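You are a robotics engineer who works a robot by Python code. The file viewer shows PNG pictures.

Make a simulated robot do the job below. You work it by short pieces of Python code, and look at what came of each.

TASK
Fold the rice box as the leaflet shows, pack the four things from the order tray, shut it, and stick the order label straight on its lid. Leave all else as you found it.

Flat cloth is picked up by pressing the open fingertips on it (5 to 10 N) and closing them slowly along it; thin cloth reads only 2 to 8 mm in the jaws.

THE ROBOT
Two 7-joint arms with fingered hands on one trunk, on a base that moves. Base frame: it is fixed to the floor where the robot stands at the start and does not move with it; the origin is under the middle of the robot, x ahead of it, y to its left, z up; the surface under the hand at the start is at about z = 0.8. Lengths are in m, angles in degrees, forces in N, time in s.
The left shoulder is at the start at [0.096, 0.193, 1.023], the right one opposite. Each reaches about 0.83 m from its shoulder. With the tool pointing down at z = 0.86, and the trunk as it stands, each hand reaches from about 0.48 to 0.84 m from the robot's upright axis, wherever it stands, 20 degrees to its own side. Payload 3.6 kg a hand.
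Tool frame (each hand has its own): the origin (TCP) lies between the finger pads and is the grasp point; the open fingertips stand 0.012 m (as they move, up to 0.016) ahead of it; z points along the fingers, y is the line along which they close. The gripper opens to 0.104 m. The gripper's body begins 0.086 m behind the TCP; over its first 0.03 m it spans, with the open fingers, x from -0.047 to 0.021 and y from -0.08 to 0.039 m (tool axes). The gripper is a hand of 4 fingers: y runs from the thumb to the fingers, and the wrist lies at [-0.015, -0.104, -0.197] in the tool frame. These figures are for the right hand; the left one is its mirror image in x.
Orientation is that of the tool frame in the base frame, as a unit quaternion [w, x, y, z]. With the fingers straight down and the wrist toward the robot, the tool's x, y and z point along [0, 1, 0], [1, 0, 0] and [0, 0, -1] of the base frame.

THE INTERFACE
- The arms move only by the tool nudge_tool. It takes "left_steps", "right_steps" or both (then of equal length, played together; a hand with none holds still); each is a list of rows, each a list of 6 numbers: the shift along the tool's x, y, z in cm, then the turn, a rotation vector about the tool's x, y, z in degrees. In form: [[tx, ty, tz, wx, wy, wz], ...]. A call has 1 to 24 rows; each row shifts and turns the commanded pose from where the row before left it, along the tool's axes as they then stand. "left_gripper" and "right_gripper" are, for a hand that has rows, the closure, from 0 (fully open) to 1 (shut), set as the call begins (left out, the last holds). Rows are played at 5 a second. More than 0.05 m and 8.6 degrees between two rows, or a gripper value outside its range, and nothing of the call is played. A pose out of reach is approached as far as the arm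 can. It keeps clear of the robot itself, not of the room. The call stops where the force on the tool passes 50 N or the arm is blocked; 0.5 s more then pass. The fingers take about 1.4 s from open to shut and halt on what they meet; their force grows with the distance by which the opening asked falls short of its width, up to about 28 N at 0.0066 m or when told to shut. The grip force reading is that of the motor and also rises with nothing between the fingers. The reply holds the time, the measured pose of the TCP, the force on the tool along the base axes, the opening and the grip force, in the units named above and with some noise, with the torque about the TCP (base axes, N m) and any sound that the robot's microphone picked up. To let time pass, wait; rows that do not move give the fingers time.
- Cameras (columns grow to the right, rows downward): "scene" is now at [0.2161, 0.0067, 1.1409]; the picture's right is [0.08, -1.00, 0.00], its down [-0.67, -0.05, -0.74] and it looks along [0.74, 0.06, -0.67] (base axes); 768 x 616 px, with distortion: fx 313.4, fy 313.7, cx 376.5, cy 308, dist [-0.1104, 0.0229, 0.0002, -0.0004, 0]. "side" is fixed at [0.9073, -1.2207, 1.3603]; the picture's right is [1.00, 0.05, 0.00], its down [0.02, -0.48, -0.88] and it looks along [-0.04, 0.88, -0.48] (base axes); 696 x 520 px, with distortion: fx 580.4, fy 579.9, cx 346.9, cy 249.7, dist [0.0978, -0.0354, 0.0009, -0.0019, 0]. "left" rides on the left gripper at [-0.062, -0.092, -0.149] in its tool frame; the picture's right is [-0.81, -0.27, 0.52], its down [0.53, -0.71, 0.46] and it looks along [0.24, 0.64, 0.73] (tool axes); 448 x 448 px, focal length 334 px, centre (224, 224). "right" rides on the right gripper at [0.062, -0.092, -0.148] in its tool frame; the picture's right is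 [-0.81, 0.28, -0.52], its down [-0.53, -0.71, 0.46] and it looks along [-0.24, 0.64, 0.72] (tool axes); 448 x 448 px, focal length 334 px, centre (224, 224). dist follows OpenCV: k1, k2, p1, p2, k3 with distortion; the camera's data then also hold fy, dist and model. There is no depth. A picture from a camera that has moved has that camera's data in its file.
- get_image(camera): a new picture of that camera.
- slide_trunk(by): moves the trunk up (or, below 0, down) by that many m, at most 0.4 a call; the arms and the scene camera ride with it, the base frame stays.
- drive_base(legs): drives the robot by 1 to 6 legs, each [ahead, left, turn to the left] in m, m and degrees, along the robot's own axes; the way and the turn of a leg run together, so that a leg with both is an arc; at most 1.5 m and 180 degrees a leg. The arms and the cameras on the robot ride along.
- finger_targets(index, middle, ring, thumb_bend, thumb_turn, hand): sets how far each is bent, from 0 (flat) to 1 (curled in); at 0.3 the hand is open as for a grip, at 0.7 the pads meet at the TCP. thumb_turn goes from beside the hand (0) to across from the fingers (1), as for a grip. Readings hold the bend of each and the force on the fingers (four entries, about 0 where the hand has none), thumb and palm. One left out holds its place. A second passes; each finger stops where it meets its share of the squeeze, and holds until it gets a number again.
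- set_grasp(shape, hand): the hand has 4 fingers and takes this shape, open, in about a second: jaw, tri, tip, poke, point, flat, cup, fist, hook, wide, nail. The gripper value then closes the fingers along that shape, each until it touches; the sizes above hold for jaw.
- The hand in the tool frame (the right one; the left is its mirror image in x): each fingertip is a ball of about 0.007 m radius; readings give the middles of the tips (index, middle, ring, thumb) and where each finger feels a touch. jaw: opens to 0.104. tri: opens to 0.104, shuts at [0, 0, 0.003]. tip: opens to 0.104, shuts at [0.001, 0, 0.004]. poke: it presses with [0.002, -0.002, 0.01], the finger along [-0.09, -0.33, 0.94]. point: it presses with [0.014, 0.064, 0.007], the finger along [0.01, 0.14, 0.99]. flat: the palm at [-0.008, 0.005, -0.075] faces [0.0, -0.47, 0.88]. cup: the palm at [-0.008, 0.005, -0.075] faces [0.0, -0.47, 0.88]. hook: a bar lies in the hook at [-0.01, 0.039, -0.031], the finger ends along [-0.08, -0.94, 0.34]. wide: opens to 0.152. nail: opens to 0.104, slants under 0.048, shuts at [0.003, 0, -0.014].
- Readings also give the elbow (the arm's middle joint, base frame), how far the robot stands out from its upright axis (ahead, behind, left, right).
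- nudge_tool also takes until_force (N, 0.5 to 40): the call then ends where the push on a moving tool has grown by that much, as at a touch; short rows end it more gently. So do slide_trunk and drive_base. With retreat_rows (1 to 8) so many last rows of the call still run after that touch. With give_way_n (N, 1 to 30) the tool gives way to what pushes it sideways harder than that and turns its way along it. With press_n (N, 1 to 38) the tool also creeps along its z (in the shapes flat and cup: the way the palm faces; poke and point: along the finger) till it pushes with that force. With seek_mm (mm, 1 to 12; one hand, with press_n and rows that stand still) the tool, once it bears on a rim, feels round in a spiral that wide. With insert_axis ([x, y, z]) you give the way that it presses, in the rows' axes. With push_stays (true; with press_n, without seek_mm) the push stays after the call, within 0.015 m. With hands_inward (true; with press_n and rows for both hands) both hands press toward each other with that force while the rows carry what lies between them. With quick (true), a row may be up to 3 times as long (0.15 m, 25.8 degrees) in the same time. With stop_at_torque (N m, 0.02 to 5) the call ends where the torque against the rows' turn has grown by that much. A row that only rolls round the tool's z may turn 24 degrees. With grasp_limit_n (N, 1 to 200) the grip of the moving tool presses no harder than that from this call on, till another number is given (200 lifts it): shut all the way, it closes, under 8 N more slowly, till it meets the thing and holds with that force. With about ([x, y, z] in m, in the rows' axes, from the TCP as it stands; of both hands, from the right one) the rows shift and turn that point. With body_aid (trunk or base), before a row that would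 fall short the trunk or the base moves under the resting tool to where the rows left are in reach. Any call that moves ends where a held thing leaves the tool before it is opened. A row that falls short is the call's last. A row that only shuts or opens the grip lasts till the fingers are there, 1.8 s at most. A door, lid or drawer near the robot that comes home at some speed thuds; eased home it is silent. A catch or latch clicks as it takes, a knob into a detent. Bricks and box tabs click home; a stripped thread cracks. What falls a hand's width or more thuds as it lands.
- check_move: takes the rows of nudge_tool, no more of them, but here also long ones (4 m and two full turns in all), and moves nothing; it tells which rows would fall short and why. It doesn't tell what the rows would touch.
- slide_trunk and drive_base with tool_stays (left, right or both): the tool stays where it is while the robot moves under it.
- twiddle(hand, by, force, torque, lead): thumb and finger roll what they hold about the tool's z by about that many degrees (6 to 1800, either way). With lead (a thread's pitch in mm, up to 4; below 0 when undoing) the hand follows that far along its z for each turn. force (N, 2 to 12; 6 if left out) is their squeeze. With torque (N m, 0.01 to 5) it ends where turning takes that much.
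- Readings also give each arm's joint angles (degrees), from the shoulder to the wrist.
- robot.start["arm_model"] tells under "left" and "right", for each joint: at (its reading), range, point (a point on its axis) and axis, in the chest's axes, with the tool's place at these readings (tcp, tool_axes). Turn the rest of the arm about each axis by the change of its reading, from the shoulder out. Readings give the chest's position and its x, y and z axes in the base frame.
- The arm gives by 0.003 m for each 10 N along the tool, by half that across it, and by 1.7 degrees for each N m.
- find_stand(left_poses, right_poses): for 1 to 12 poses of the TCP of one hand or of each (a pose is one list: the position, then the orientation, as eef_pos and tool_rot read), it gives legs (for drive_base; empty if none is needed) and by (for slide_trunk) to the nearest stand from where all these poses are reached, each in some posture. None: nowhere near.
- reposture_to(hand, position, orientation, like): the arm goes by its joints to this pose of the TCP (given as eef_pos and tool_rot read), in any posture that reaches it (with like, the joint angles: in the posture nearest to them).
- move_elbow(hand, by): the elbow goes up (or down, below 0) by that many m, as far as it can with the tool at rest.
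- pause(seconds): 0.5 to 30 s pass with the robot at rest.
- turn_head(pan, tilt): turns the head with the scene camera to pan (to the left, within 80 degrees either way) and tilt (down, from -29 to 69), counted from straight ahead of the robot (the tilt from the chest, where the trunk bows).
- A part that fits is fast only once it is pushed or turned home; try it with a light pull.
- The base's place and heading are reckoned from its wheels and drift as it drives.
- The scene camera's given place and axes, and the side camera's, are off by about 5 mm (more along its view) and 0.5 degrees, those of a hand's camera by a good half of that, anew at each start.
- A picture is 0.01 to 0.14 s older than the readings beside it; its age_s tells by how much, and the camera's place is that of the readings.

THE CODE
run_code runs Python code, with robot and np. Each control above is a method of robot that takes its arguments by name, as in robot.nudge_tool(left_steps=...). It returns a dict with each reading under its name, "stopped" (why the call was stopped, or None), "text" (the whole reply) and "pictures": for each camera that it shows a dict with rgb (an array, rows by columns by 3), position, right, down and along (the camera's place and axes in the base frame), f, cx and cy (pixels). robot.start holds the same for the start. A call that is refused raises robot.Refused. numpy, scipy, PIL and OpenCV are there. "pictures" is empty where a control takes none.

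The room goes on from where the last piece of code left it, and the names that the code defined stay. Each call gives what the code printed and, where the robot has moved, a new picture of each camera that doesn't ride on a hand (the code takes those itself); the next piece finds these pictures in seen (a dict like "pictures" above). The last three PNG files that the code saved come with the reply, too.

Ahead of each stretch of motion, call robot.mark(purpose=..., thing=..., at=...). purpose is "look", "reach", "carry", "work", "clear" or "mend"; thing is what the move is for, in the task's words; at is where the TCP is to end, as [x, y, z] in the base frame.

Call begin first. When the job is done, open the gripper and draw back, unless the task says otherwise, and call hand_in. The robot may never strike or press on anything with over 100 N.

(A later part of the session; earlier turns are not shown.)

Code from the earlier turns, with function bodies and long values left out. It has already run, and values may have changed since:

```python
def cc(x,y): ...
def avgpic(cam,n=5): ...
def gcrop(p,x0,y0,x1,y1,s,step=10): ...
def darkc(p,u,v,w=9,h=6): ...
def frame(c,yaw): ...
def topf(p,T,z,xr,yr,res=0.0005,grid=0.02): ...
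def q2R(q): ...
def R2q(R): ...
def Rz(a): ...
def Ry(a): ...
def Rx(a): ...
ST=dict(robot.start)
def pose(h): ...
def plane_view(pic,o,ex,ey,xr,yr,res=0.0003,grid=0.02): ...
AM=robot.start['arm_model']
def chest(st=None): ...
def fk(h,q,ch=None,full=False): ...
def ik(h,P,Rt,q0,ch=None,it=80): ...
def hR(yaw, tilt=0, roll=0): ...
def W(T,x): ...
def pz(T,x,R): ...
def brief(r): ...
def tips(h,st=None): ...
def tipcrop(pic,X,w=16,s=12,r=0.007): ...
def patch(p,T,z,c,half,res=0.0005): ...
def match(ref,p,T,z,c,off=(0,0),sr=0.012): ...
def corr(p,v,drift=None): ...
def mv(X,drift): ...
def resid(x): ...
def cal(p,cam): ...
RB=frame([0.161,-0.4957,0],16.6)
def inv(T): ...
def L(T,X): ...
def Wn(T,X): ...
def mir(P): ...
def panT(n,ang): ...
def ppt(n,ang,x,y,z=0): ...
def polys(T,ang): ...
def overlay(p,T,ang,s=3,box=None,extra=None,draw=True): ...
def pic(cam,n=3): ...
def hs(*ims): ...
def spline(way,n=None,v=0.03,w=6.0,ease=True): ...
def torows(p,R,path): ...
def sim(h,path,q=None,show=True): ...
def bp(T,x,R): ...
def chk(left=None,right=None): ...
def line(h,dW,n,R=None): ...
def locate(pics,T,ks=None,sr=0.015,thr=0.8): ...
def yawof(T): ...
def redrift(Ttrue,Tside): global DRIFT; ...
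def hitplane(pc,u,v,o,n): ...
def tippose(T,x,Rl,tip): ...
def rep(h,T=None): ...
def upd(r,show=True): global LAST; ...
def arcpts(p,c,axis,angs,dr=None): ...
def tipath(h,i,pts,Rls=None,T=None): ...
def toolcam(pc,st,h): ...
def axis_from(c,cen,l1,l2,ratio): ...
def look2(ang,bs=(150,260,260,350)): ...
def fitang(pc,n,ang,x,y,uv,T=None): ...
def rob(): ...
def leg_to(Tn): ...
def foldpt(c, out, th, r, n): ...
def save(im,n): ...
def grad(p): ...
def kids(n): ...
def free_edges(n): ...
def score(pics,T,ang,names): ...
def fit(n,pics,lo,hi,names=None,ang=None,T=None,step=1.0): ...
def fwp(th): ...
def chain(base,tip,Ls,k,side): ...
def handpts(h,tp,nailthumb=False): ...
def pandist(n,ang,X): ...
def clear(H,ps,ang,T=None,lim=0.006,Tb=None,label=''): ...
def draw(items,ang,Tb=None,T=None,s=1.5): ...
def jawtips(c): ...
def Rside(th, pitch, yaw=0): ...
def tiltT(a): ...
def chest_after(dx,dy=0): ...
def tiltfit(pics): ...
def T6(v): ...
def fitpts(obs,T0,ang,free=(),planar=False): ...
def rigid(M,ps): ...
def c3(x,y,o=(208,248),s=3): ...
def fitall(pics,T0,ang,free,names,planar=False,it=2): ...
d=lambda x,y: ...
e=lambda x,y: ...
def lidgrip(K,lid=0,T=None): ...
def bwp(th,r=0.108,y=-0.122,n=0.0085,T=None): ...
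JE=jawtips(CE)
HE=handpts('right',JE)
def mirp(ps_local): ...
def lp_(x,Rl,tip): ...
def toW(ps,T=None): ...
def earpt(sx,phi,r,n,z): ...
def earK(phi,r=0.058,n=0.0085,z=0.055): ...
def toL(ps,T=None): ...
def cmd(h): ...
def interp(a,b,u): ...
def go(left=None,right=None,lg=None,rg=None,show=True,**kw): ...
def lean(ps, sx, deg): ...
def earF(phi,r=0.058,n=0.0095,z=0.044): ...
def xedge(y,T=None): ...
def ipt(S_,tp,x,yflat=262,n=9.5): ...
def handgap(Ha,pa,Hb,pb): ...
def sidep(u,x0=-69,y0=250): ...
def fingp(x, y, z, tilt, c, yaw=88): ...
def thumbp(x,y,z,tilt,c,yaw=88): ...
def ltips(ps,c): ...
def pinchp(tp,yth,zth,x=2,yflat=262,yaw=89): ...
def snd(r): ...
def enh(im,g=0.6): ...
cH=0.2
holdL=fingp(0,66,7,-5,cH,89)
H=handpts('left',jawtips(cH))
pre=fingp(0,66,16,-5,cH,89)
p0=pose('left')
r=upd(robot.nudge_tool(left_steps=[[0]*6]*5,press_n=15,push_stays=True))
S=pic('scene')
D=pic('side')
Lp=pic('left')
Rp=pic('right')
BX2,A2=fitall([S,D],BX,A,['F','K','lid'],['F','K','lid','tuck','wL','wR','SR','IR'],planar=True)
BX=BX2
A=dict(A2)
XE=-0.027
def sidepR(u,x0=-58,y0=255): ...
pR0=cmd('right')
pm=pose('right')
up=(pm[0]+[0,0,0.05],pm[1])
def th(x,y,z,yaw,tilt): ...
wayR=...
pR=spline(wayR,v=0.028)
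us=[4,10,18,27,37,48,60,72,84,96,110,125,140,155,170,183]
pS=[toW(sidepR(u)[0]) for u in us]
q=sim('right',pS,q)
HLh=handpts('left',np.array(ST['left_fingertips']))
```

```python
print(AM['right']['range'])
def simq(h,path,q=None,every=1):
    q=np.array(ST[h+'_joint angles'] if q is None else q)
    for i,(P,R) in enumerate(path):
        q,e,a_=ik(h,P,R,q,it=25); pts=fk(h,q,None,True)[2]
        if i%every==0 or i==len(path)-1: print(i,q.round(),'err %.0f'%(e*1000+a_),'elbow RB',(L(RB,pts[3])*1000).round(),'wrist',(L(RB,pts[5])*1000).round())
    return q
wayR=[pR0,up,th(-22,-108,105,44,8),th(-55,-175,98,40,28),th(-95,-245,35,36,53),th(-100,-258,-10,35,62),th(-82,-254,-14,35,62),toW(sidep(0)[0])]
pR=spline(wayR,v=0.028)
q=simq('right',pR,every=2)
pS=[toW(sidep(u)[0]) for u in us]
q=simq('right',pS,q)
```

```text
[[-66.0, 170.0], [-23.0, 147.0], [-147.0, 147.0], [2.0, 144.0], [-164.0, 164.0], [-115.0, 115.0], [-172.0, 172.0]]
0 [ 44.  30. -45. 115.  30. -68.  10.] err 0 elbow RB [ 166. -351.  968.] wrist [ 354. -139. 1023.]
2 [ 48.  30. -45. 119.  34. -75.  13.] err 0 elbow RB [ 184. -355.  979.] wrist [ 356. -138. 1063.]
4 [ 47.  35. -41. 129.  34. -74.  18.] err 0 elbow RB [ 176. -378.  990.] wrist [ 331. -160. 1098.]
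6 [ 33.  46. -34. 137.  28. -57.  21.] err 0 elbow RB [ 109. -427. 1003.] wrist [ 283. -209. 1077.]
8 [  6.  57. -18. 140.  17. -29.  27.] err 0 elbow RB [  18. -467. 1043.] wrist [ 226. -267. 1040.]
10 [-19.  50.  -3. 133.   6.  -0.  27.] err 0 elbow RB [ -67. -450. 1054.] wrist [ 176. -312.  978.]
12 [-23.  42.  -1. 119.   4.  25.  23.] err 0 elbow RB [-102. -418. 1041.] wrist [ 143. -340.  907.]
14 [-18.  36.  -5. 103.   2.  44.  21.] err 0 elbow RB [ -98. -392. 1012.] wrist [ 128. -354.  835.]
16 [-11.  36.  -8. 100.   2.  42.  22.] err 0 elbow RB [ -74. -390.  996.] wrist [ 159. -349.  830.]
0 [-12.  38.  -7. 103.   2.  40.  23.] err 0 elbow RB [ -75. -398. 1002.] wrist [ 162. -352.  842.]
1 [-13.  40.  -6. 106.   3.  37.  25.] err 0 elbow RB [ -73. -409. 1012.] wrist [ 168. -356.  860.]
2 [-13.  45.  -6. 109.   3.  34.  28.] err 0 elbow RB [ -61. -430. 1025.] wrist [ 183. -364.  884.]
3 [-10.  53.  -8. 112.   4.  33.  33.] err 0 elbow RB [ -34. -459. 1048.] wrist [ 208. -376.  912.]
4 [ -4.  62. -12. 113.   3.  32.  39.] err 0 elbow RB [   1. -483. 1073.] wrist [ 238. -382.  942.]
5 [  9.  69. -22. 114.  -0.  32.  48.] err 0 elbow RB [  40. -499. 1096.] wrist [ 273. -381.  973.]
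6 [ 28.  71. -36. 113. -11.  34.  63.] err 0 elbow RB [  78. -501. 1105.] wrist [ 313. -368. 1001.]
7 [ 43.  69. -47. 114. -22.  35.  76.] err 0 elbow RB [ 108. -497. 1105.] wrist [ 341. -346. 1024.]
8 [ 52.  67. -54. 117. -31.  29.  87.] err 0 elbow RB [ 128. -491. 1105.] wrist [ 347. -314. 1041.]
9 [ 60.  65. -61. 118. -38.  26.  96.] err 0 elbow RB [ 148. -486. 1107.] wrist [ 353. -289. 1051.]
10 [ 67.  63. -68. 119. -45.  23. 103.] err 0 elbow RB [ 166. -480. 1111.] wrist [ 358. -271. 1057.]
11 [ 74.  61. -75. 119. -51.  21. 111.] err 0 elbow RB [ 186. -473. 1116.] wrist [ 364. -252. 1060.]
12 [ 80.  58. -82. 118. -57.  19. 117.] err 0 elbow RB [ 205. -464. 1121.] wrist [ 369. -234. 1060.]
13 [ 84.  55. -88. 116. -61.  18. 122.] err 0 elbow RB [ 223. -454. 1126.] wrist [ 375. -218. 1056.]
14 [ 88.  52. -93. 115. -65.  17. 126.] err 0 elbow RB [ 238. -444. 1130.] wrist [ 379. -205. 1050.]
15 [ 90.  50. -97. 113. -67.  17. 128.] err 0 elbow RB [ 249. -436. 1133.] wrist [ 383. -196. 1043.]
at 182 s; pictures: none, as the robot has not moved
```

```python
def mk(yaw0,tilt0,x0,y0):
    def f(u):
        S_=min(u,90); tp=max(u-90,0)
        x=np.interp(u,[0,8,20,60,190],[x0,x0+1,x0+8,-30,-20]); yaw=np.interp(u,[0,15,70,190],[yaw0,yaw0+2,82,86]); tilt=np.interp(u,[0,20,90,190],[tilt0,tilt0-3,42,25])
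        return lp_(ipt(S_,tp,x,np.interp(u,[0,10,50],[y0,y0-2,262])),hR(yaw,tilt),JE[3]),{'SR':S_,'TR':tp/2,'IR':tp/2}
    d=np.array([np.cos(np.radians(yaw0)),np.sin(np.radians(yaw0))])
    way=[pR0,up,th(-20,-112,105,50,8),th(-45,-195,92,yaw0-3,26),th(x0-22*d[0],-y0-22*d[1]-6,35,yaw0,tilt0-10),th(x0-28*d[0],-y0-28*d[1],-8,yaw0,tilt0),th(x0-13*d[0],-y0-13*d[1],-14,yaw0,tilt0),toW(f(0)[0])]
    return f,spline(way,v=0.028)
for yaw0 in (55,70):
    f,pR=mk(yaw0,60,-66,275)
    print('yaw',yaw0); q=simq('right',pR,every=3); q=simq('right',[toW(f(u)[0]) for u in us],q,every=3)
```

```text
yaw 55
0 [ 44.  30. -45. 115.  30. -68.  10.] err 0 elbow RB [ 166. -351.  968.] wrist [ 354. -139. 1023.]
3 [ 49.  33. -43. 123.  37. -74.  13.] err 0 elbow RB [ 184. -368.  987.] wrist [ 349. -151. 1084.]
6 [ 35.  51. -33. 132.  44. -49.   8.] err 0 elbow RB [ 110. -446. 1023.] wrist [ 303. -235. 1073.]
9 [ 20.  84. -42. 127.  52.  12.   3.] err 0 elbow RB [  62. -521. 1170.] wrist [ 242. -359. 1011.]
12 [ 16.  82. -51. 106.  35.  49.  12.] err 0 elbow RB [  53. -518. 1155.] wrist [ 205. -438.  922.]
15 [ 18.  66. -53.  88.  26.  63.  15.] err 0 elbow RB [  48. -489. 1076.] wrist [ 200. -438.  835.]
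16 [ 19.  65. -53.  89.  26.  60.  16.] err 0 elbow RB [  51. -486. 1070.] wrist [ 212. -424.  837.]
0 [ 19.  67. -52.  92.  27.  59.  16.] err 0 elbow RB [  52. -491. 1080.] wrist [ 214. -424.  850.]
3 [ 25.  75. -52. 103.  23.  49.  25.] err 0 elbow RB [  65. -509. 1123.] wrist [ 251. -418.  920.]
6 [ 48.  74. -58. 110.  -5.  40.  59.] err 0 elbow RB [ 105. -505. 1128.] wrist [ 330. -374. 1003.]
9 [ 68.  66. -71. 117. -29.  28.  88.] err 0 elbow RB [ 160. -487. 1122.] wrist [ 360. -291. 1051.]
12 [ 85.  58. -88. 117. -46.  20. 108.] err 0 elbow RB [ 213. -464. 1134.] wrist [ 374. -235. 1060.]
15 [  95.   49. -103.  112.  -55.   15.  118.] err 0 elbow RB [ 257. -433. 1148.] wrist [ 386. -196. 1043.]
yaw 70
0 [ 44.  30. -45. 115.  30. -68.  10.] err 0 elbow RB [ 166. -351.  968.] wrist [ 354. -139. 1023.]
3 [ 49.  33. -43. 123.  37. -74.  13.] err 0 elbow RB [ 184. -368.  987.] wrist [ 349. -151. 1083.]
6 [ 41.  49. -36. 129.  52. -53.   1.] err 0 elbow RB [ 133. -437. 1022.] wrist [ 323. -227. 1079.]
9 [ 20.  69. -25. 123. 113. -26. -63.] err 0 elbow RB [  63. -500. 1101.] wrist [ 295. -340. 1033.]
12 [ -3.  47.   9. 103. 134. -61. -98.] err 0 elbow RB [ -21. -443. 1022.] wrist [ 259. -449.  950.]
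15 [   7.   31.   13.   80.  132.  -85. -108.] err 0 elbow RB [  -2. -377.  961.] wrist [ 248. -474.  851.]
17 [  10.   25.   14.   79.  127.  -86. -107.] err 0 elbow RB [   9. -351.  945.] wrist [ 259. -449.  837.]
0 [   9.   25.   15.   82.  126.  -86. -105.] err 0 elbow RB [   7. -350.  945.] wrist [ 262. -449.  850.]
3 [ 10.  27.  16.  96. 121. -82. -91.] err 0 elbow RB [  11. -359.  948.] wrist [ 289. -433.  920.]
6 [ 19.  30.   7. 108. 113. -75. -73.] err 0 elbow RB [  54. -372.  954.] wrist [ 339. -376. 1003.]
9 [ 28.  31.  -7. 117.  98. -67. -57.] err 0 elbow RB [  98. -368.  956.] wrist [ 360. -291. 1051.]
12 [ 35.  29. -19. 117.  87. -65. -49.] err 0 elbow RB [ 133. -358.  958.] wrist [ 374. -235. 1060.]
15 [ 40.  28. -28. 112.  78. -65. -46.] err 0 elbow RB [ 153. -346.  959.] wrist [ 386. -196. 1043.]
at 182 s; pictures: none, as the robot has not moved
```

```python
def mk(yaw0,tilt0,x0,y0):
    def f(u):
        S_=min(u,90); tp=max(u-90,0)
        x=np.interp(u,[0,8,20,60,190],[x0,x0,x0+6,-30,-20]); yaw=np.interp(u,[0,15,70,190],[yaw0,yaw0+2,83,86]); tilt=np.interp(u,[0,20,90,190],[tilt0,tilt0-3,42,25])
        return lp_(ipt(S_,tp,x,np.interp(u,[0,10,40],[y0,y0-4,262])),hR(yaw,tilt),JE[3]),{'SR':S_,'TR':tp/2,'IR':tp/2}
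    d=np.array([np.cos(np.radians(yaw0)),np.sin(np.radians(yaw0))])
    way=[pR0,up,th(-18,-112,106,56,7),th(-40,-200,92,yaw0-2,24),th(x0-24*d[0],-y0-24*d[1]-8,35,yaw0,tilt0-12),th(x0-32*d[0],-y0-32*d[1],-9,yaw0,tilt0)]
    return f,spline(way,v=0.028),[th(x0-16*d[0],-y0-16*d[1],-15,yaw0,tilt0),th(x0,-y0,-14,yaw0,tilt0)]
fR,pR,pIn=mk(76,61,-55,274)
XE=-0.027
q=simq('right',pR+pIn,every=3); pS=[toW(fR(u)[0]) for u in us]; q=simq('right',pS,q,every=5)
for ps in pR+pIn: clear(HE,ps,A,lim=0.007)
for u,ps in zip(us,pS): clear(HE,ps,{**A,**fR(u)[1]},lim=0.005,label=str(u)+' '+str(handgap(HE,ps,HLh,pose('left'))[2]))
chk(right=pR[::2]+pIn+pS[::2])
```

```text
0 [ 44.  30. -45. 115.  30. -68.  10.] err 0 elbow RB [ 166. -351.  968.] wrist [ 354. -139. 1023.]
3 [ 50.  34. -43. 123.  39. -73.  10.] err 0 elbow RB [ 188. -370.  991.] wrist [ 354. -153. 1085.]
6 [ 44.  49. -37. 126.  62. -53.  -9.] err 0 elbow RB [ 142. -439. 1029.] wrist [ 338. -233. 1082.]
9 [ 22.  65. -21. 118. 115. -39. -68.] err 0 elbow RB [  68. -491. 1080.] wrist [ 319. -353. 1035.]
12 [  5.  49.   4.  97. 133. -68. -97.] err 0 elbow RB [   9. -447. 1019.] wrist [ 290. -460.  950.]
15 [  12.   35.    9.   77.  132.  -89. -106.] err 0 elbow RB [  27. -393.  968.] wrist [ 281. -485.  865.]
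18 [  17.   27.   10.   71.  127.  -92. -108.] err 0 elbow RB [  44. -358.  946.] wrist [ 290. -457.  831.]
0 [  16.   27.   11.   75.  126.  -92. -105.] err 0 elbow RB [  39. -359.  946.] wrist [ 292. -455.  846.]
5 [ 17.  30.   9. 102. 118. -80. -81.] err 0 elbow RB [  46. -372.  953.] wrist [ 334. -402.  973.]
10 [ 31.  31. -11. 117.  95. -67. -54.] err 0 elbow RB [ 112. -368.  958.] wrist [ 367. -273. 1057.]
15 [ 40.  28. -28. 112.  79. -65. -46.] err 0 elbow RB [ 153. -347.  960.] wrist [ 386. -196. 1043.]
 
 
 
 
 
 
 
 
 
 
 
 
 
 
 
 
 
 thD-IR:5
 thD-IR:-0 thP-IR:1
4 274 thD-IR:-3 thP-IR:-2
10 271 thP-IR:-2 thD-IR:-2
18 266 thP-IR:-1 thD-IR:-0
27 258 thD-IR:-0 thP-IR:1
37 247 thD-IR:-0 thP-IR:4
48 235 thD-IR:-0
60 220 thD-IR:-1
72 203 thD-IR:-1
84 182 thD-IR:-1
96 162 thD-IR:-2
110 147 thD-IR:-2
125 129 thD-IR:-2
140 110 thD-IR:-3
155 92 thD-IR:-3
170 77 thD-IR:-3
183 64 thD-IR:-3
every row is in reach
right fingertips at the last pose, as now bent (base frame): [[0.537, -0.37, 0.931], [0.554, -0.37, 0.931], [0.571, -0.368, 0.933], [0.551, -0.433, 0.897]]
at 182 s; pictures: scene, side
```

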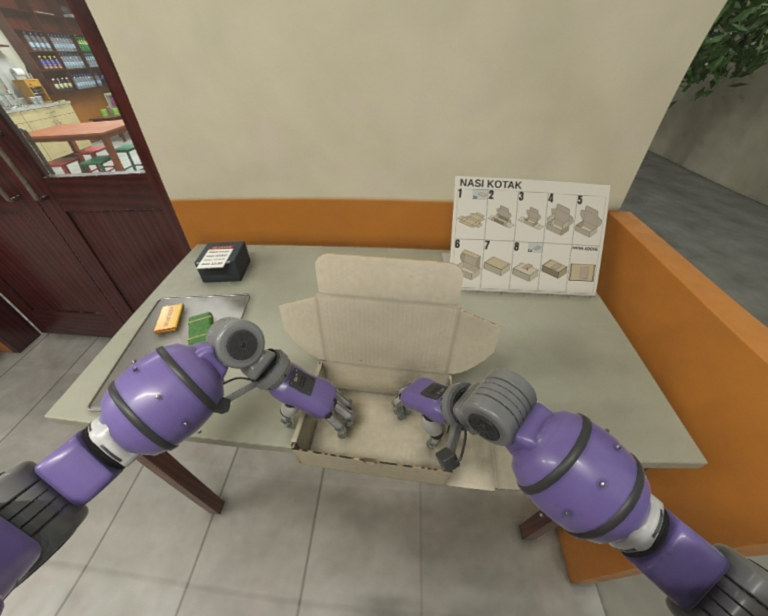

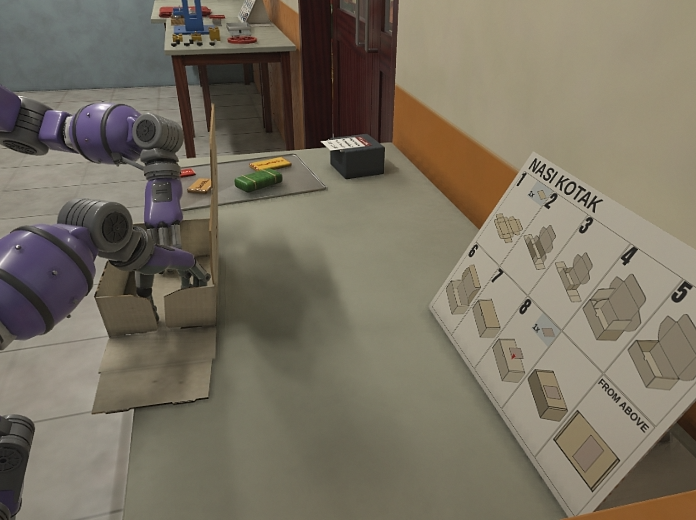

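```python
robot.mark(purpose='reach',thing='right side wall of the rice box',at=pIn[-1][0].tolist())
go(right=pR[:2],right_from=pR0,show=False) if False else None
r=go(right=pR,right_from=pR0,rg=0.38); rep('right'); rep('left')
S=pic('scene'); D=pic('side'); Rp=pic('right'); Lp=pic('left')
save(hs(overlay(D,BX,A,3,(40,200,240,480)),overlay(Rp,BX,A,2,(0,0,448,448))),'a.png')
save(hs(overlay(S,BX,A,3,(260,240,620,540)),overlay(Lp,BX,A,2,(0,0,448,448))),'b.png')
```

```text
t=186.2 stopped: None | right joints allow a turn about the tool's z of: [120.0, -80.0]
  left [ 0.522 -0.256  0.818] F [-2.2, 3.3, 15.0] open 0.0829 ff [0.0, 15.1, 0.1, 0.1, 0.0, 0.1] q [48, 41, -36, 101, 76, -79, -60]
  right [ 0.561 -0.658  0.831] F [-0.4, 1.0, -0.2] open 0.0653 ff [0.0, 0.0, 0.0, 0.1, 0.0, 0.0] q [14, 39, -1, 70, 142, -89, -115]
right tips(box mm) [[-59.2, -263.9, 58.4], [-43.4, -268.4, 58.5], [-27.8, -273.9, 61.3], [-64.5, -303.3, -9.5]] F(box) [-0.2  1.1 -0.2] ff [0.0, 0.0, 0.0, 0.1, 0.0, 0.0]
   tool tips [[0.0056, 0.0388, 0.0041], [-0.0108, 0.0388, 0.0035], [-0.0272, 0.0406, 0.0007], [0.0004, -0.0397, 0.003]] touch None
left tips(box mm) [[-20.2, 66.5, 8.7], [-3.2, 66.6, 6.6], [13.6, 66.8, 10.8], [-16.1, 164.7, 14.2]] F(box) [-1.5  3.7 15. ] ff [0.0, 15.1, 0.1, 0.1, 0.0, 0.1]
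   tool tips [[-0.0064, 0.0479, 0.0022], [0.0106, 0.0484, 0.0044], [0.0274, 0.0484, 0.0003], [0.0005, -0.0503, 0.003]] touch [None, [0.0074, 0.0507, 0.0123], None, None]
at 186 s; pictures: scene, side, a.png, b.png
```

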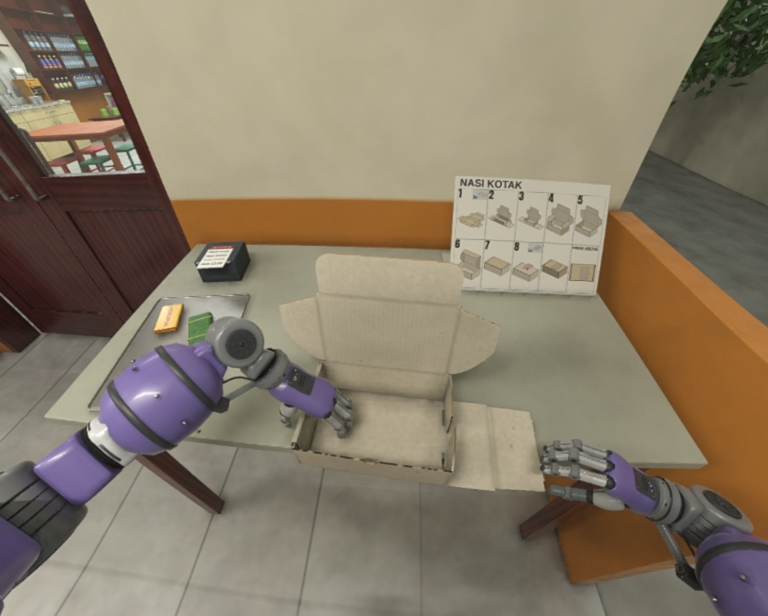

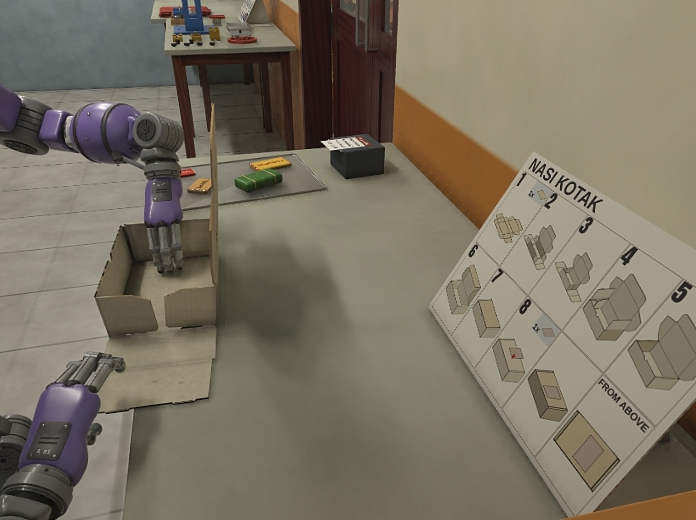

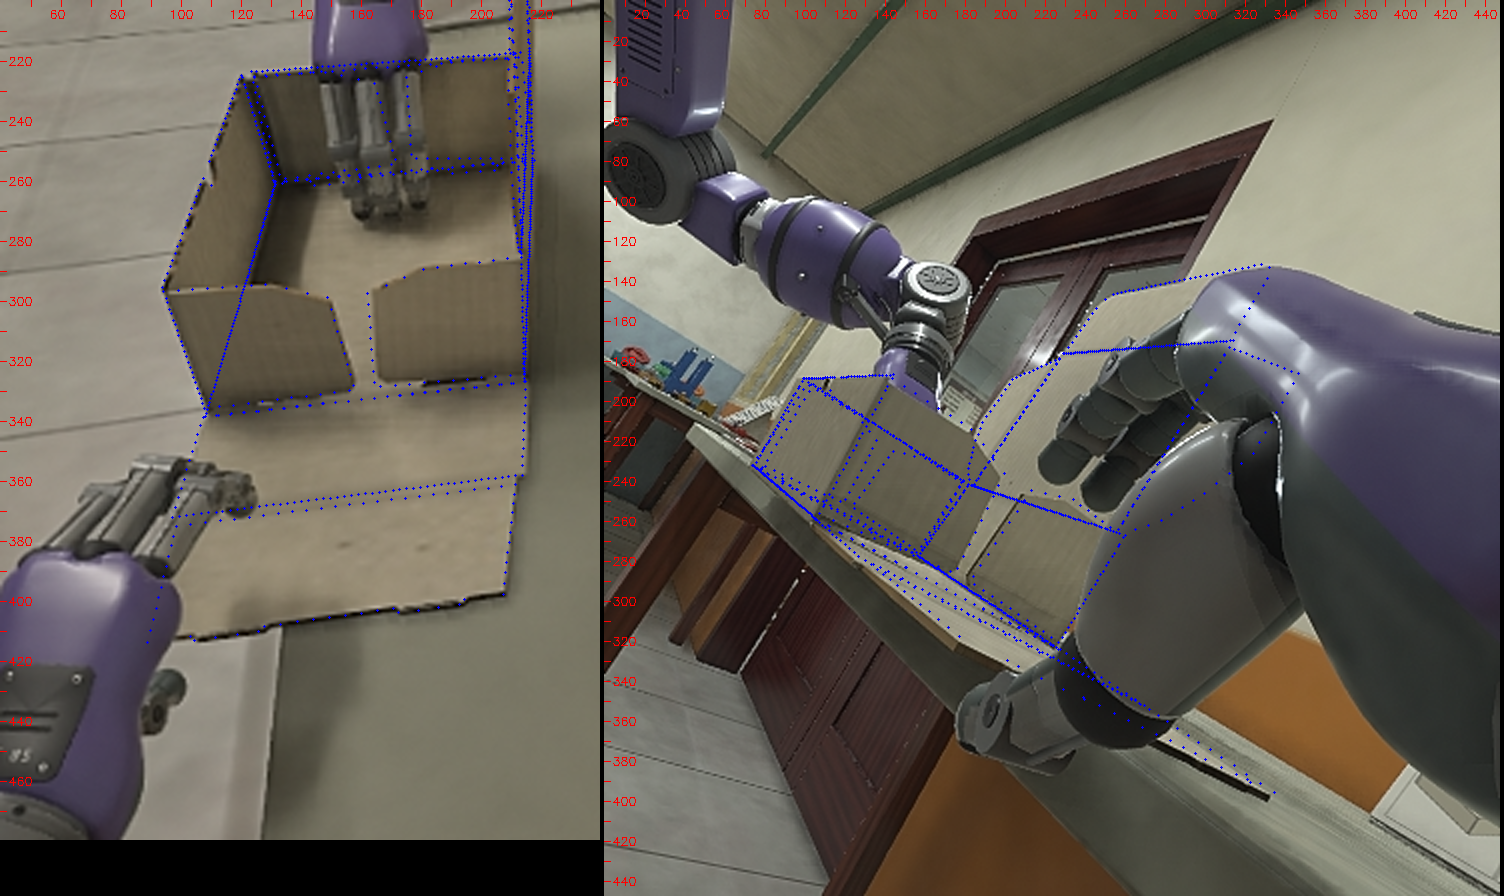

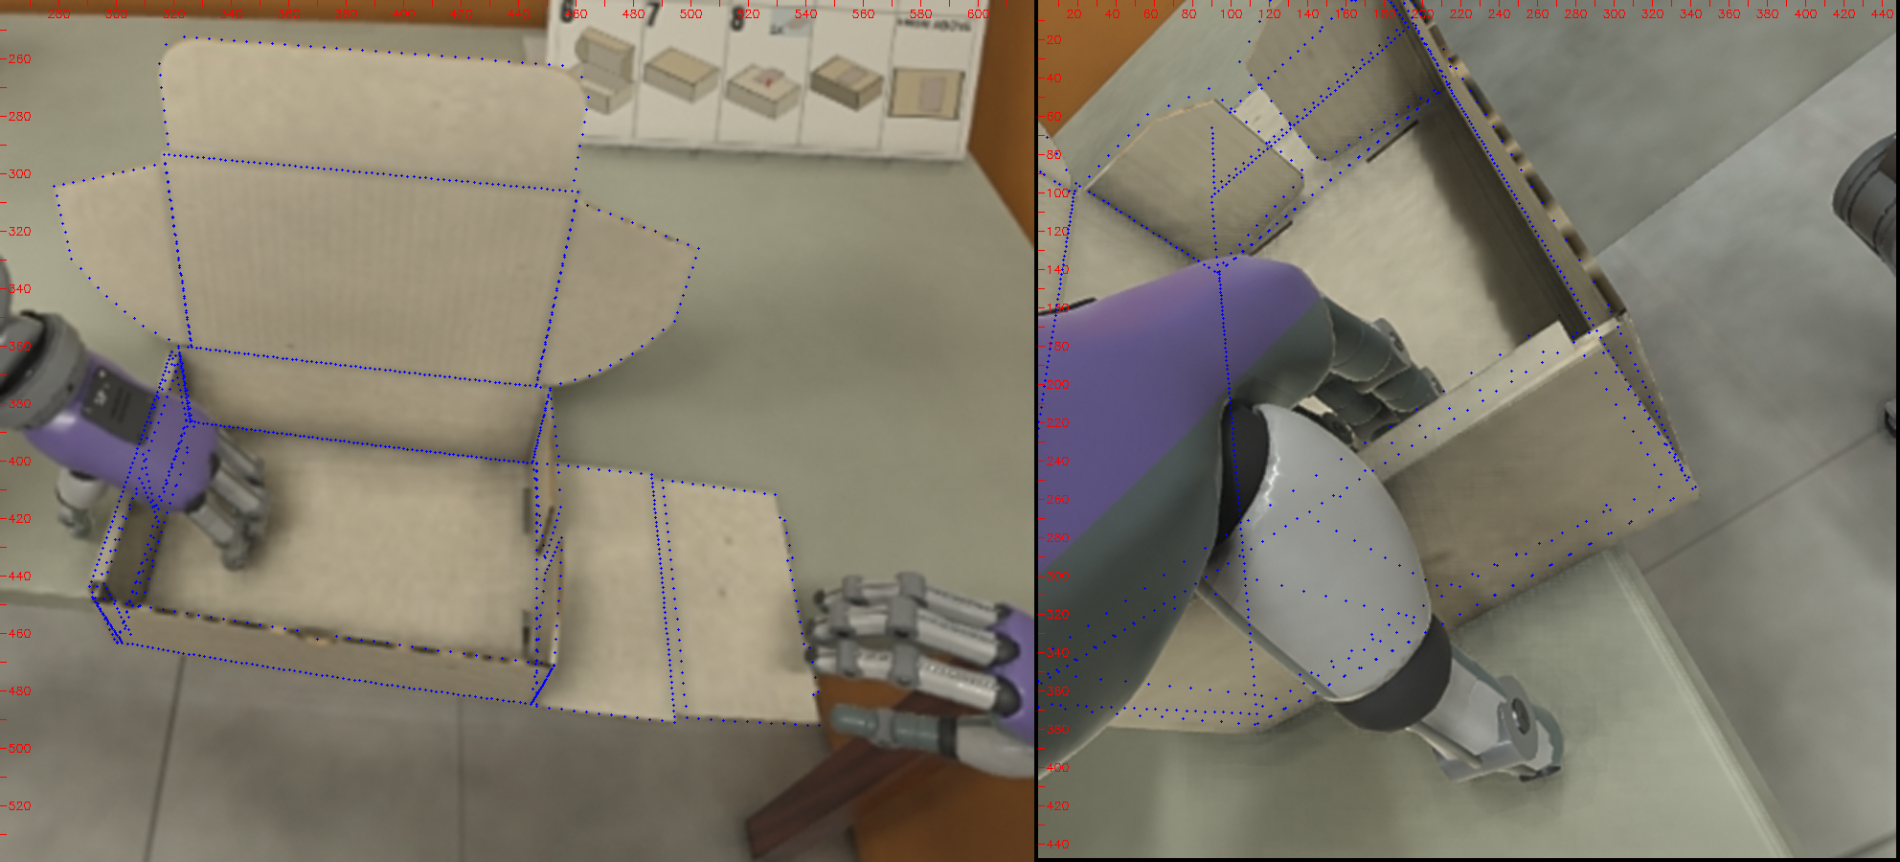

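```python
robot.mark(purpose='work',thing='right side wall of the rice box',at=pS[-1][0].tolist())
r=go(right=pIn+pS,show=True); rep('right'); rep('left')
S=pic('scene'); D=pic('side'); Rp=pic('right'); Lp=pic('left')
a={**A,**fR(183)[1]}
save(hs(overlay(D,BX,a,3,(40,160,240,400)),overlay(Rp,BX,a,2,(0,0,448,448),draw=False)),'a.png')
save(hs(overlay(S,BX,a,3,(260,240,620,540)),overlay(Lp,BX,a,2,(0,0,448,448),draw=False)),'b.png')
```

```text
t=190.3 stopped: None | right joints allow a turn about the tool's z of: [130.0, -180.0]
  left [ 0.522 -0.257  0.818] F [-1.8, 2.6, 14.3] open 0.0835 ff [0.0, 14.6, 0.0, 0.1, 0.0, 0.0] q [48, 41, -36, 101, 76, -79, -60]
  right [ 0.547 -0.4    0.911] F [0.6, -0.7, 1.8] open 0.0605 ff [0.0, 0.0, 0.0, 0.0, 1.8, 0.0] q [50, 40, -44, 113, 87, -49, -44]
right tips(box mm) [[-23.3, 5.7, 120.6], [-7.0, 4.3, 121.2], [9.4, 3.5, 124.6], [-22.4, -63.6, 88.4]] F(box) [ 0.4 -0.8  1.8] ff [0.0, 0.0, 0.0, 0.0, 1.8, 0.0]
   tool tips [[0.0056, 0.0388, 0.0041], [-0.0108, 0.0388, 0.0035], [-0.0272, 0.0406, 0.0007], [-0.0002, -0.0374, 0.0025]] touch [None, None, None, [0.0037, -0.0404, 0.0118]]
left tips(box mm) [[-20.3, 65.4, 8.3], [-3.3, 65.5, 6.2], [13.5, 65.8, 10.5], [-16.4, 163.6, 13.8]] F(box) [-1.2  2.9 14.3] ff [0.0, 14.6, 0.0, 0.1, 0.0, 0.0]
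   tool tips [[-0.0064, 0.0479, 0.0022], [0.0106, 0.0484, 0.0044], [0.0274, 0.0484, 0.0003], [0.0005, -0.0503, 0.003]] touch [None, [0.0087, 0.0515, 0.012], None, None]
at 190 s; pictures: scene, side, a.png, b.png
```

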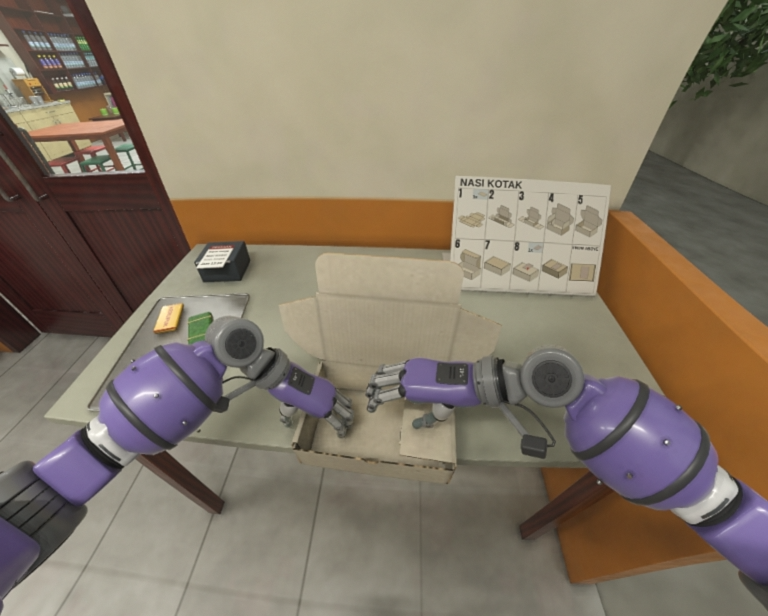

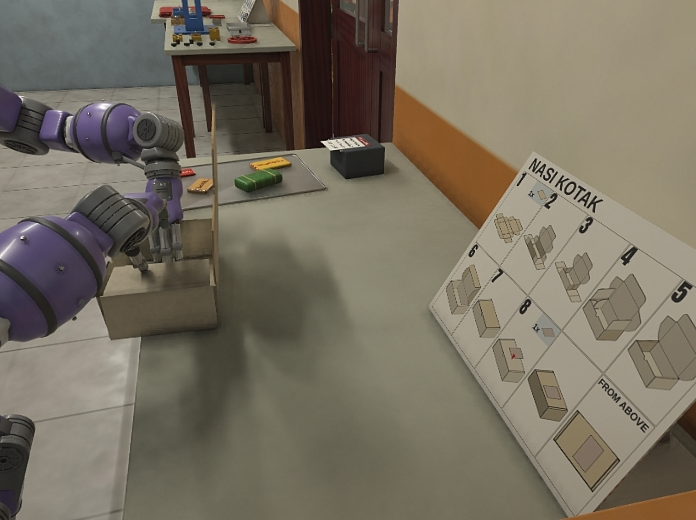

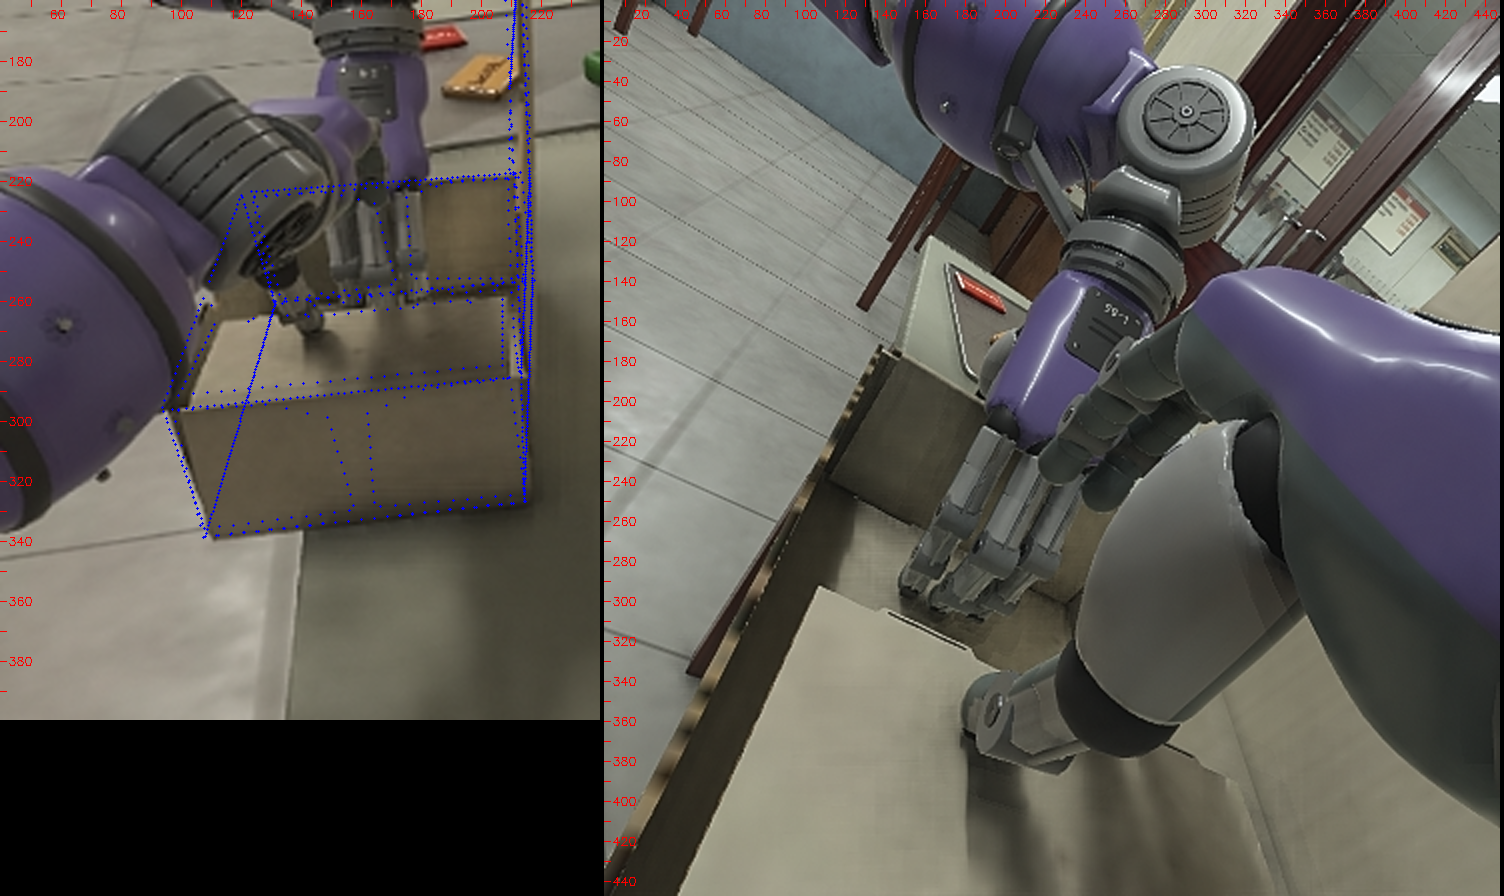

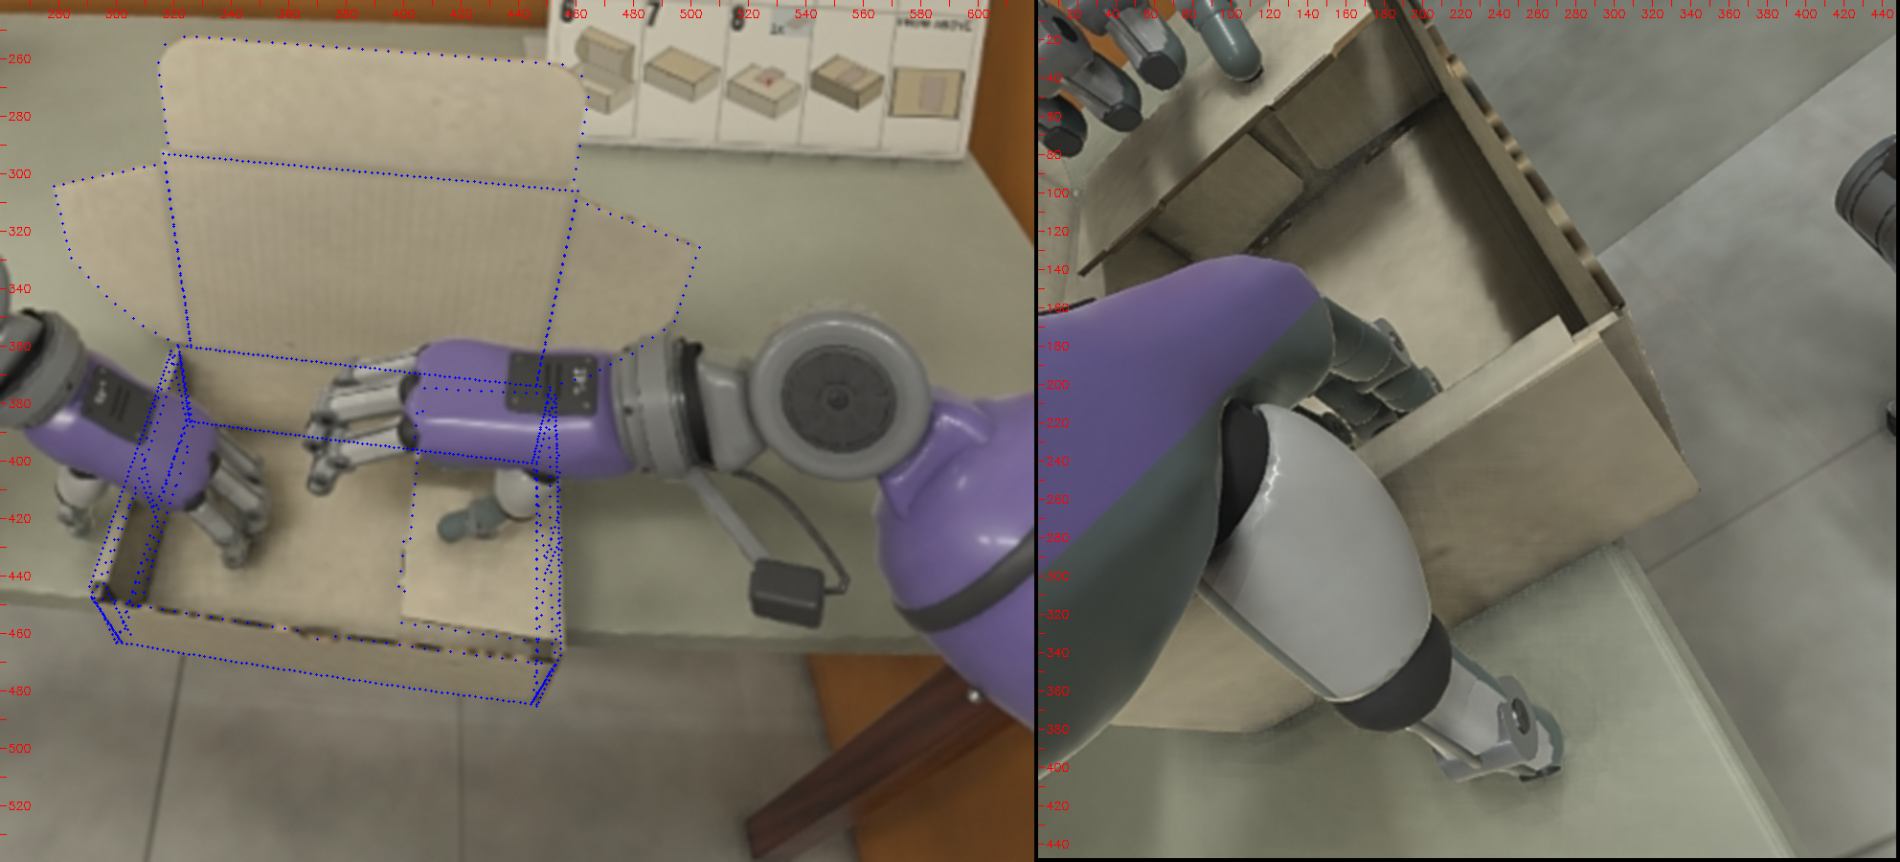

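```python
wayA=[pose('right')]+[toW(p) for p in [thumbp(-18,100,110,25,0.38,86),thumbp(-12,150,134,25,0.38,88),fingp(0,128,168,25,0.38),fingp(0,155,142,25,0.38)]]
pA=spline(wayA,v=0.024); sim('right',pA)
robot.mark(purpose='reach',thing='right inner wall of the rice box',at=pA[-1][0].tolist())
r=go(right=pA,show=False); rep('right')
S=pic('scene'); D=pic('side'); Rp=pic('right')
best=[]
for S_ in range(52,70,2):
    for tp in range(40,70,2):
        best.append((score([S,D,Rp],BX,{**A,'SR':S_,'TR':tp/2,'IR':tp/2},['SR','IR']),S_,tp))
print(sorted(best)[::-1][:4]); _,S0,tp0=max(best); a={**A,'SR':S0,'TR':tp0/2,'IR':tp0/2}
save(hs(overlay(S,BX,a,3,(380,320,560,520)),overlay(D,BX,a,3,(40,200,240,400)),overlay(Rp,BX,a,2,(0,100,330,448))),'a.png')
```

```text
right worst 0.0 max step 5 end [ 38.  57. -24. 109. 113. -63. -67.]
right tips(box mm) [[-14.5, -154.4, 141.4], [2.2, -153.9, 142.4], [18.2, -155.5, 145.2], [-11.6, -227.2, 108.1]] F(box) [-0.8 -0.8  2. ] ff [0.4, 1.1, 0.0, 0.0, 0.1, 0.0]
   tool tips [[0.0056, 0.0388, 0.0041], [-0.0111, 0.0403, 0.0037], [-0.0272, 0.0406, 0.0007], [-0.0001, -0.041, 0.0033]] touch [[0.0062, 0.0378, 0.0096], [-0.0134, 0.039, 0.0116], None, None]
[(np.float64(8.198128236345388), 56, 50), (np.float64(8.050863742045188), 56, 48), (np.float64(8.019759432333101), 58, 46), (np.float64(7.891538117511182), 56, 46)]
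at 193 s; pictures: scene, side, a.png
```

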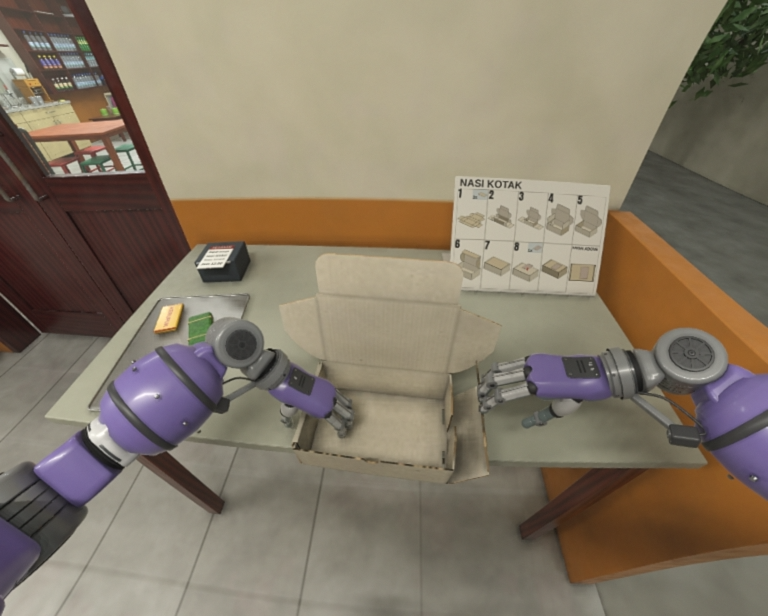

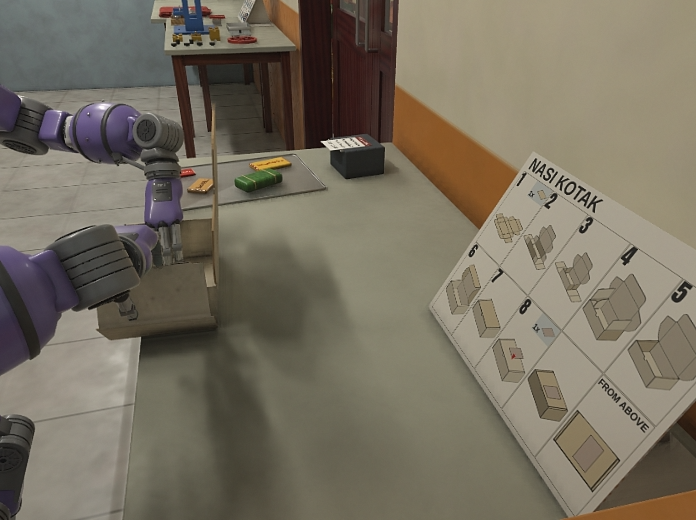

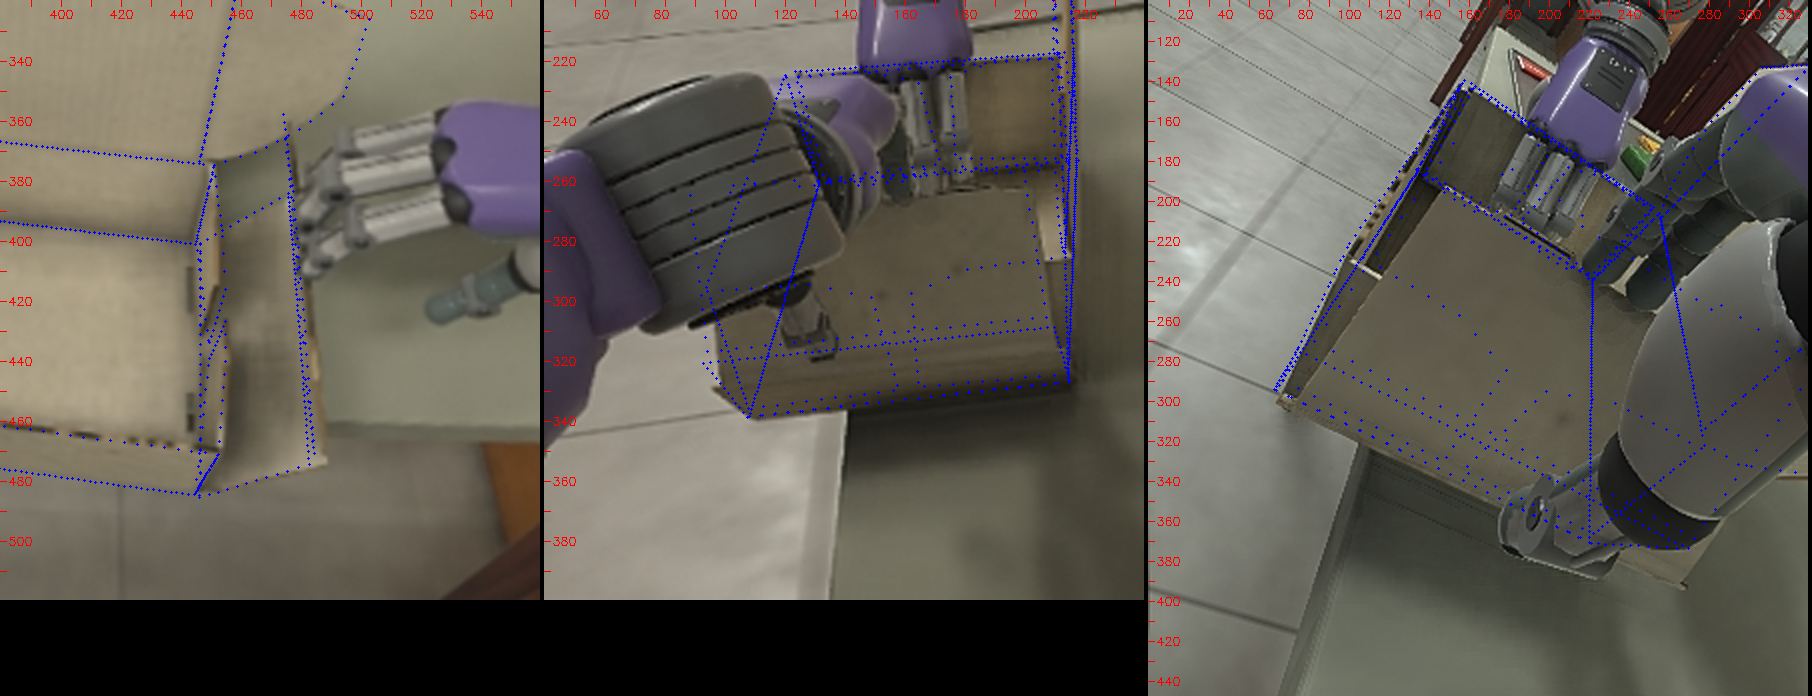

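```python
pH=[toW(fingp(0,y,z,25,0.38)) for y,z in [(157,156),(168,158),(175,146),(172,130)]]
robot.mark(purpose='mend',thing='right inner wall of the rice box',at=pH[-1][0].tolist())
r=go(right=pH,show=False); rep('right')
S=pic('scene'); D=pic('side'); Rp=pic('right')
best=[]
for S_ in range(48,70,2):
    for tp in range(36,70,2):
        best.append((score([S,D,Rp],BX,{**A,'SR':S_,'TR':tp/2,'IR':tp/2},['SR','IR']),S_,tp))
print(sorted(best)[::-1][:4]); _,S0,tp0=max(best); a={**A,'SR':S0,'TR':tp0/2,'IR':tp0/2}
print((ppt('IR',a,0,-287,0)*1000).round(1),(ipt(S0,tp0,0)*1000).round(1))
save(hs(overlay(S,BX,a,3,(380,320,560,520)),overlay(D,BX,a,3,(40,200,240,400)),overlay(Rp,BX,a,2,(0,100,330,448))),'a.png')
```

```text
right tips(box mm) [[-16.6, -171.2, 129.6], [0.8, -171.1, 130.2], [16.2, -171.9, 133.4], [-13.0, -244.0, 97.9]] F(box) [ 0.5 -0.  -0.2] ff [0.1, 0.2, 0.0, 0.1, 0.1, 0.1]
   tool tips [[0.0056, 0.0388, 0.0041], [-0.0118, 0.0395, 0.0038], [-0.0272, 0.0406, 0.0007], [0.0001, -0.0404, 0.002]] touch None
[(np.float64(8.158191688875148), 58, 40), (np.float64(8.155225281427915), 60, 36), (np.float64(8.151130092098539), 60, 38), (np.float64(8.095090672791933), 56, 44)]
[   0.  -154.8  151.2] [   0.  -167.7  126.3]
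at 194 s; pictures: scene, side, a.png
```

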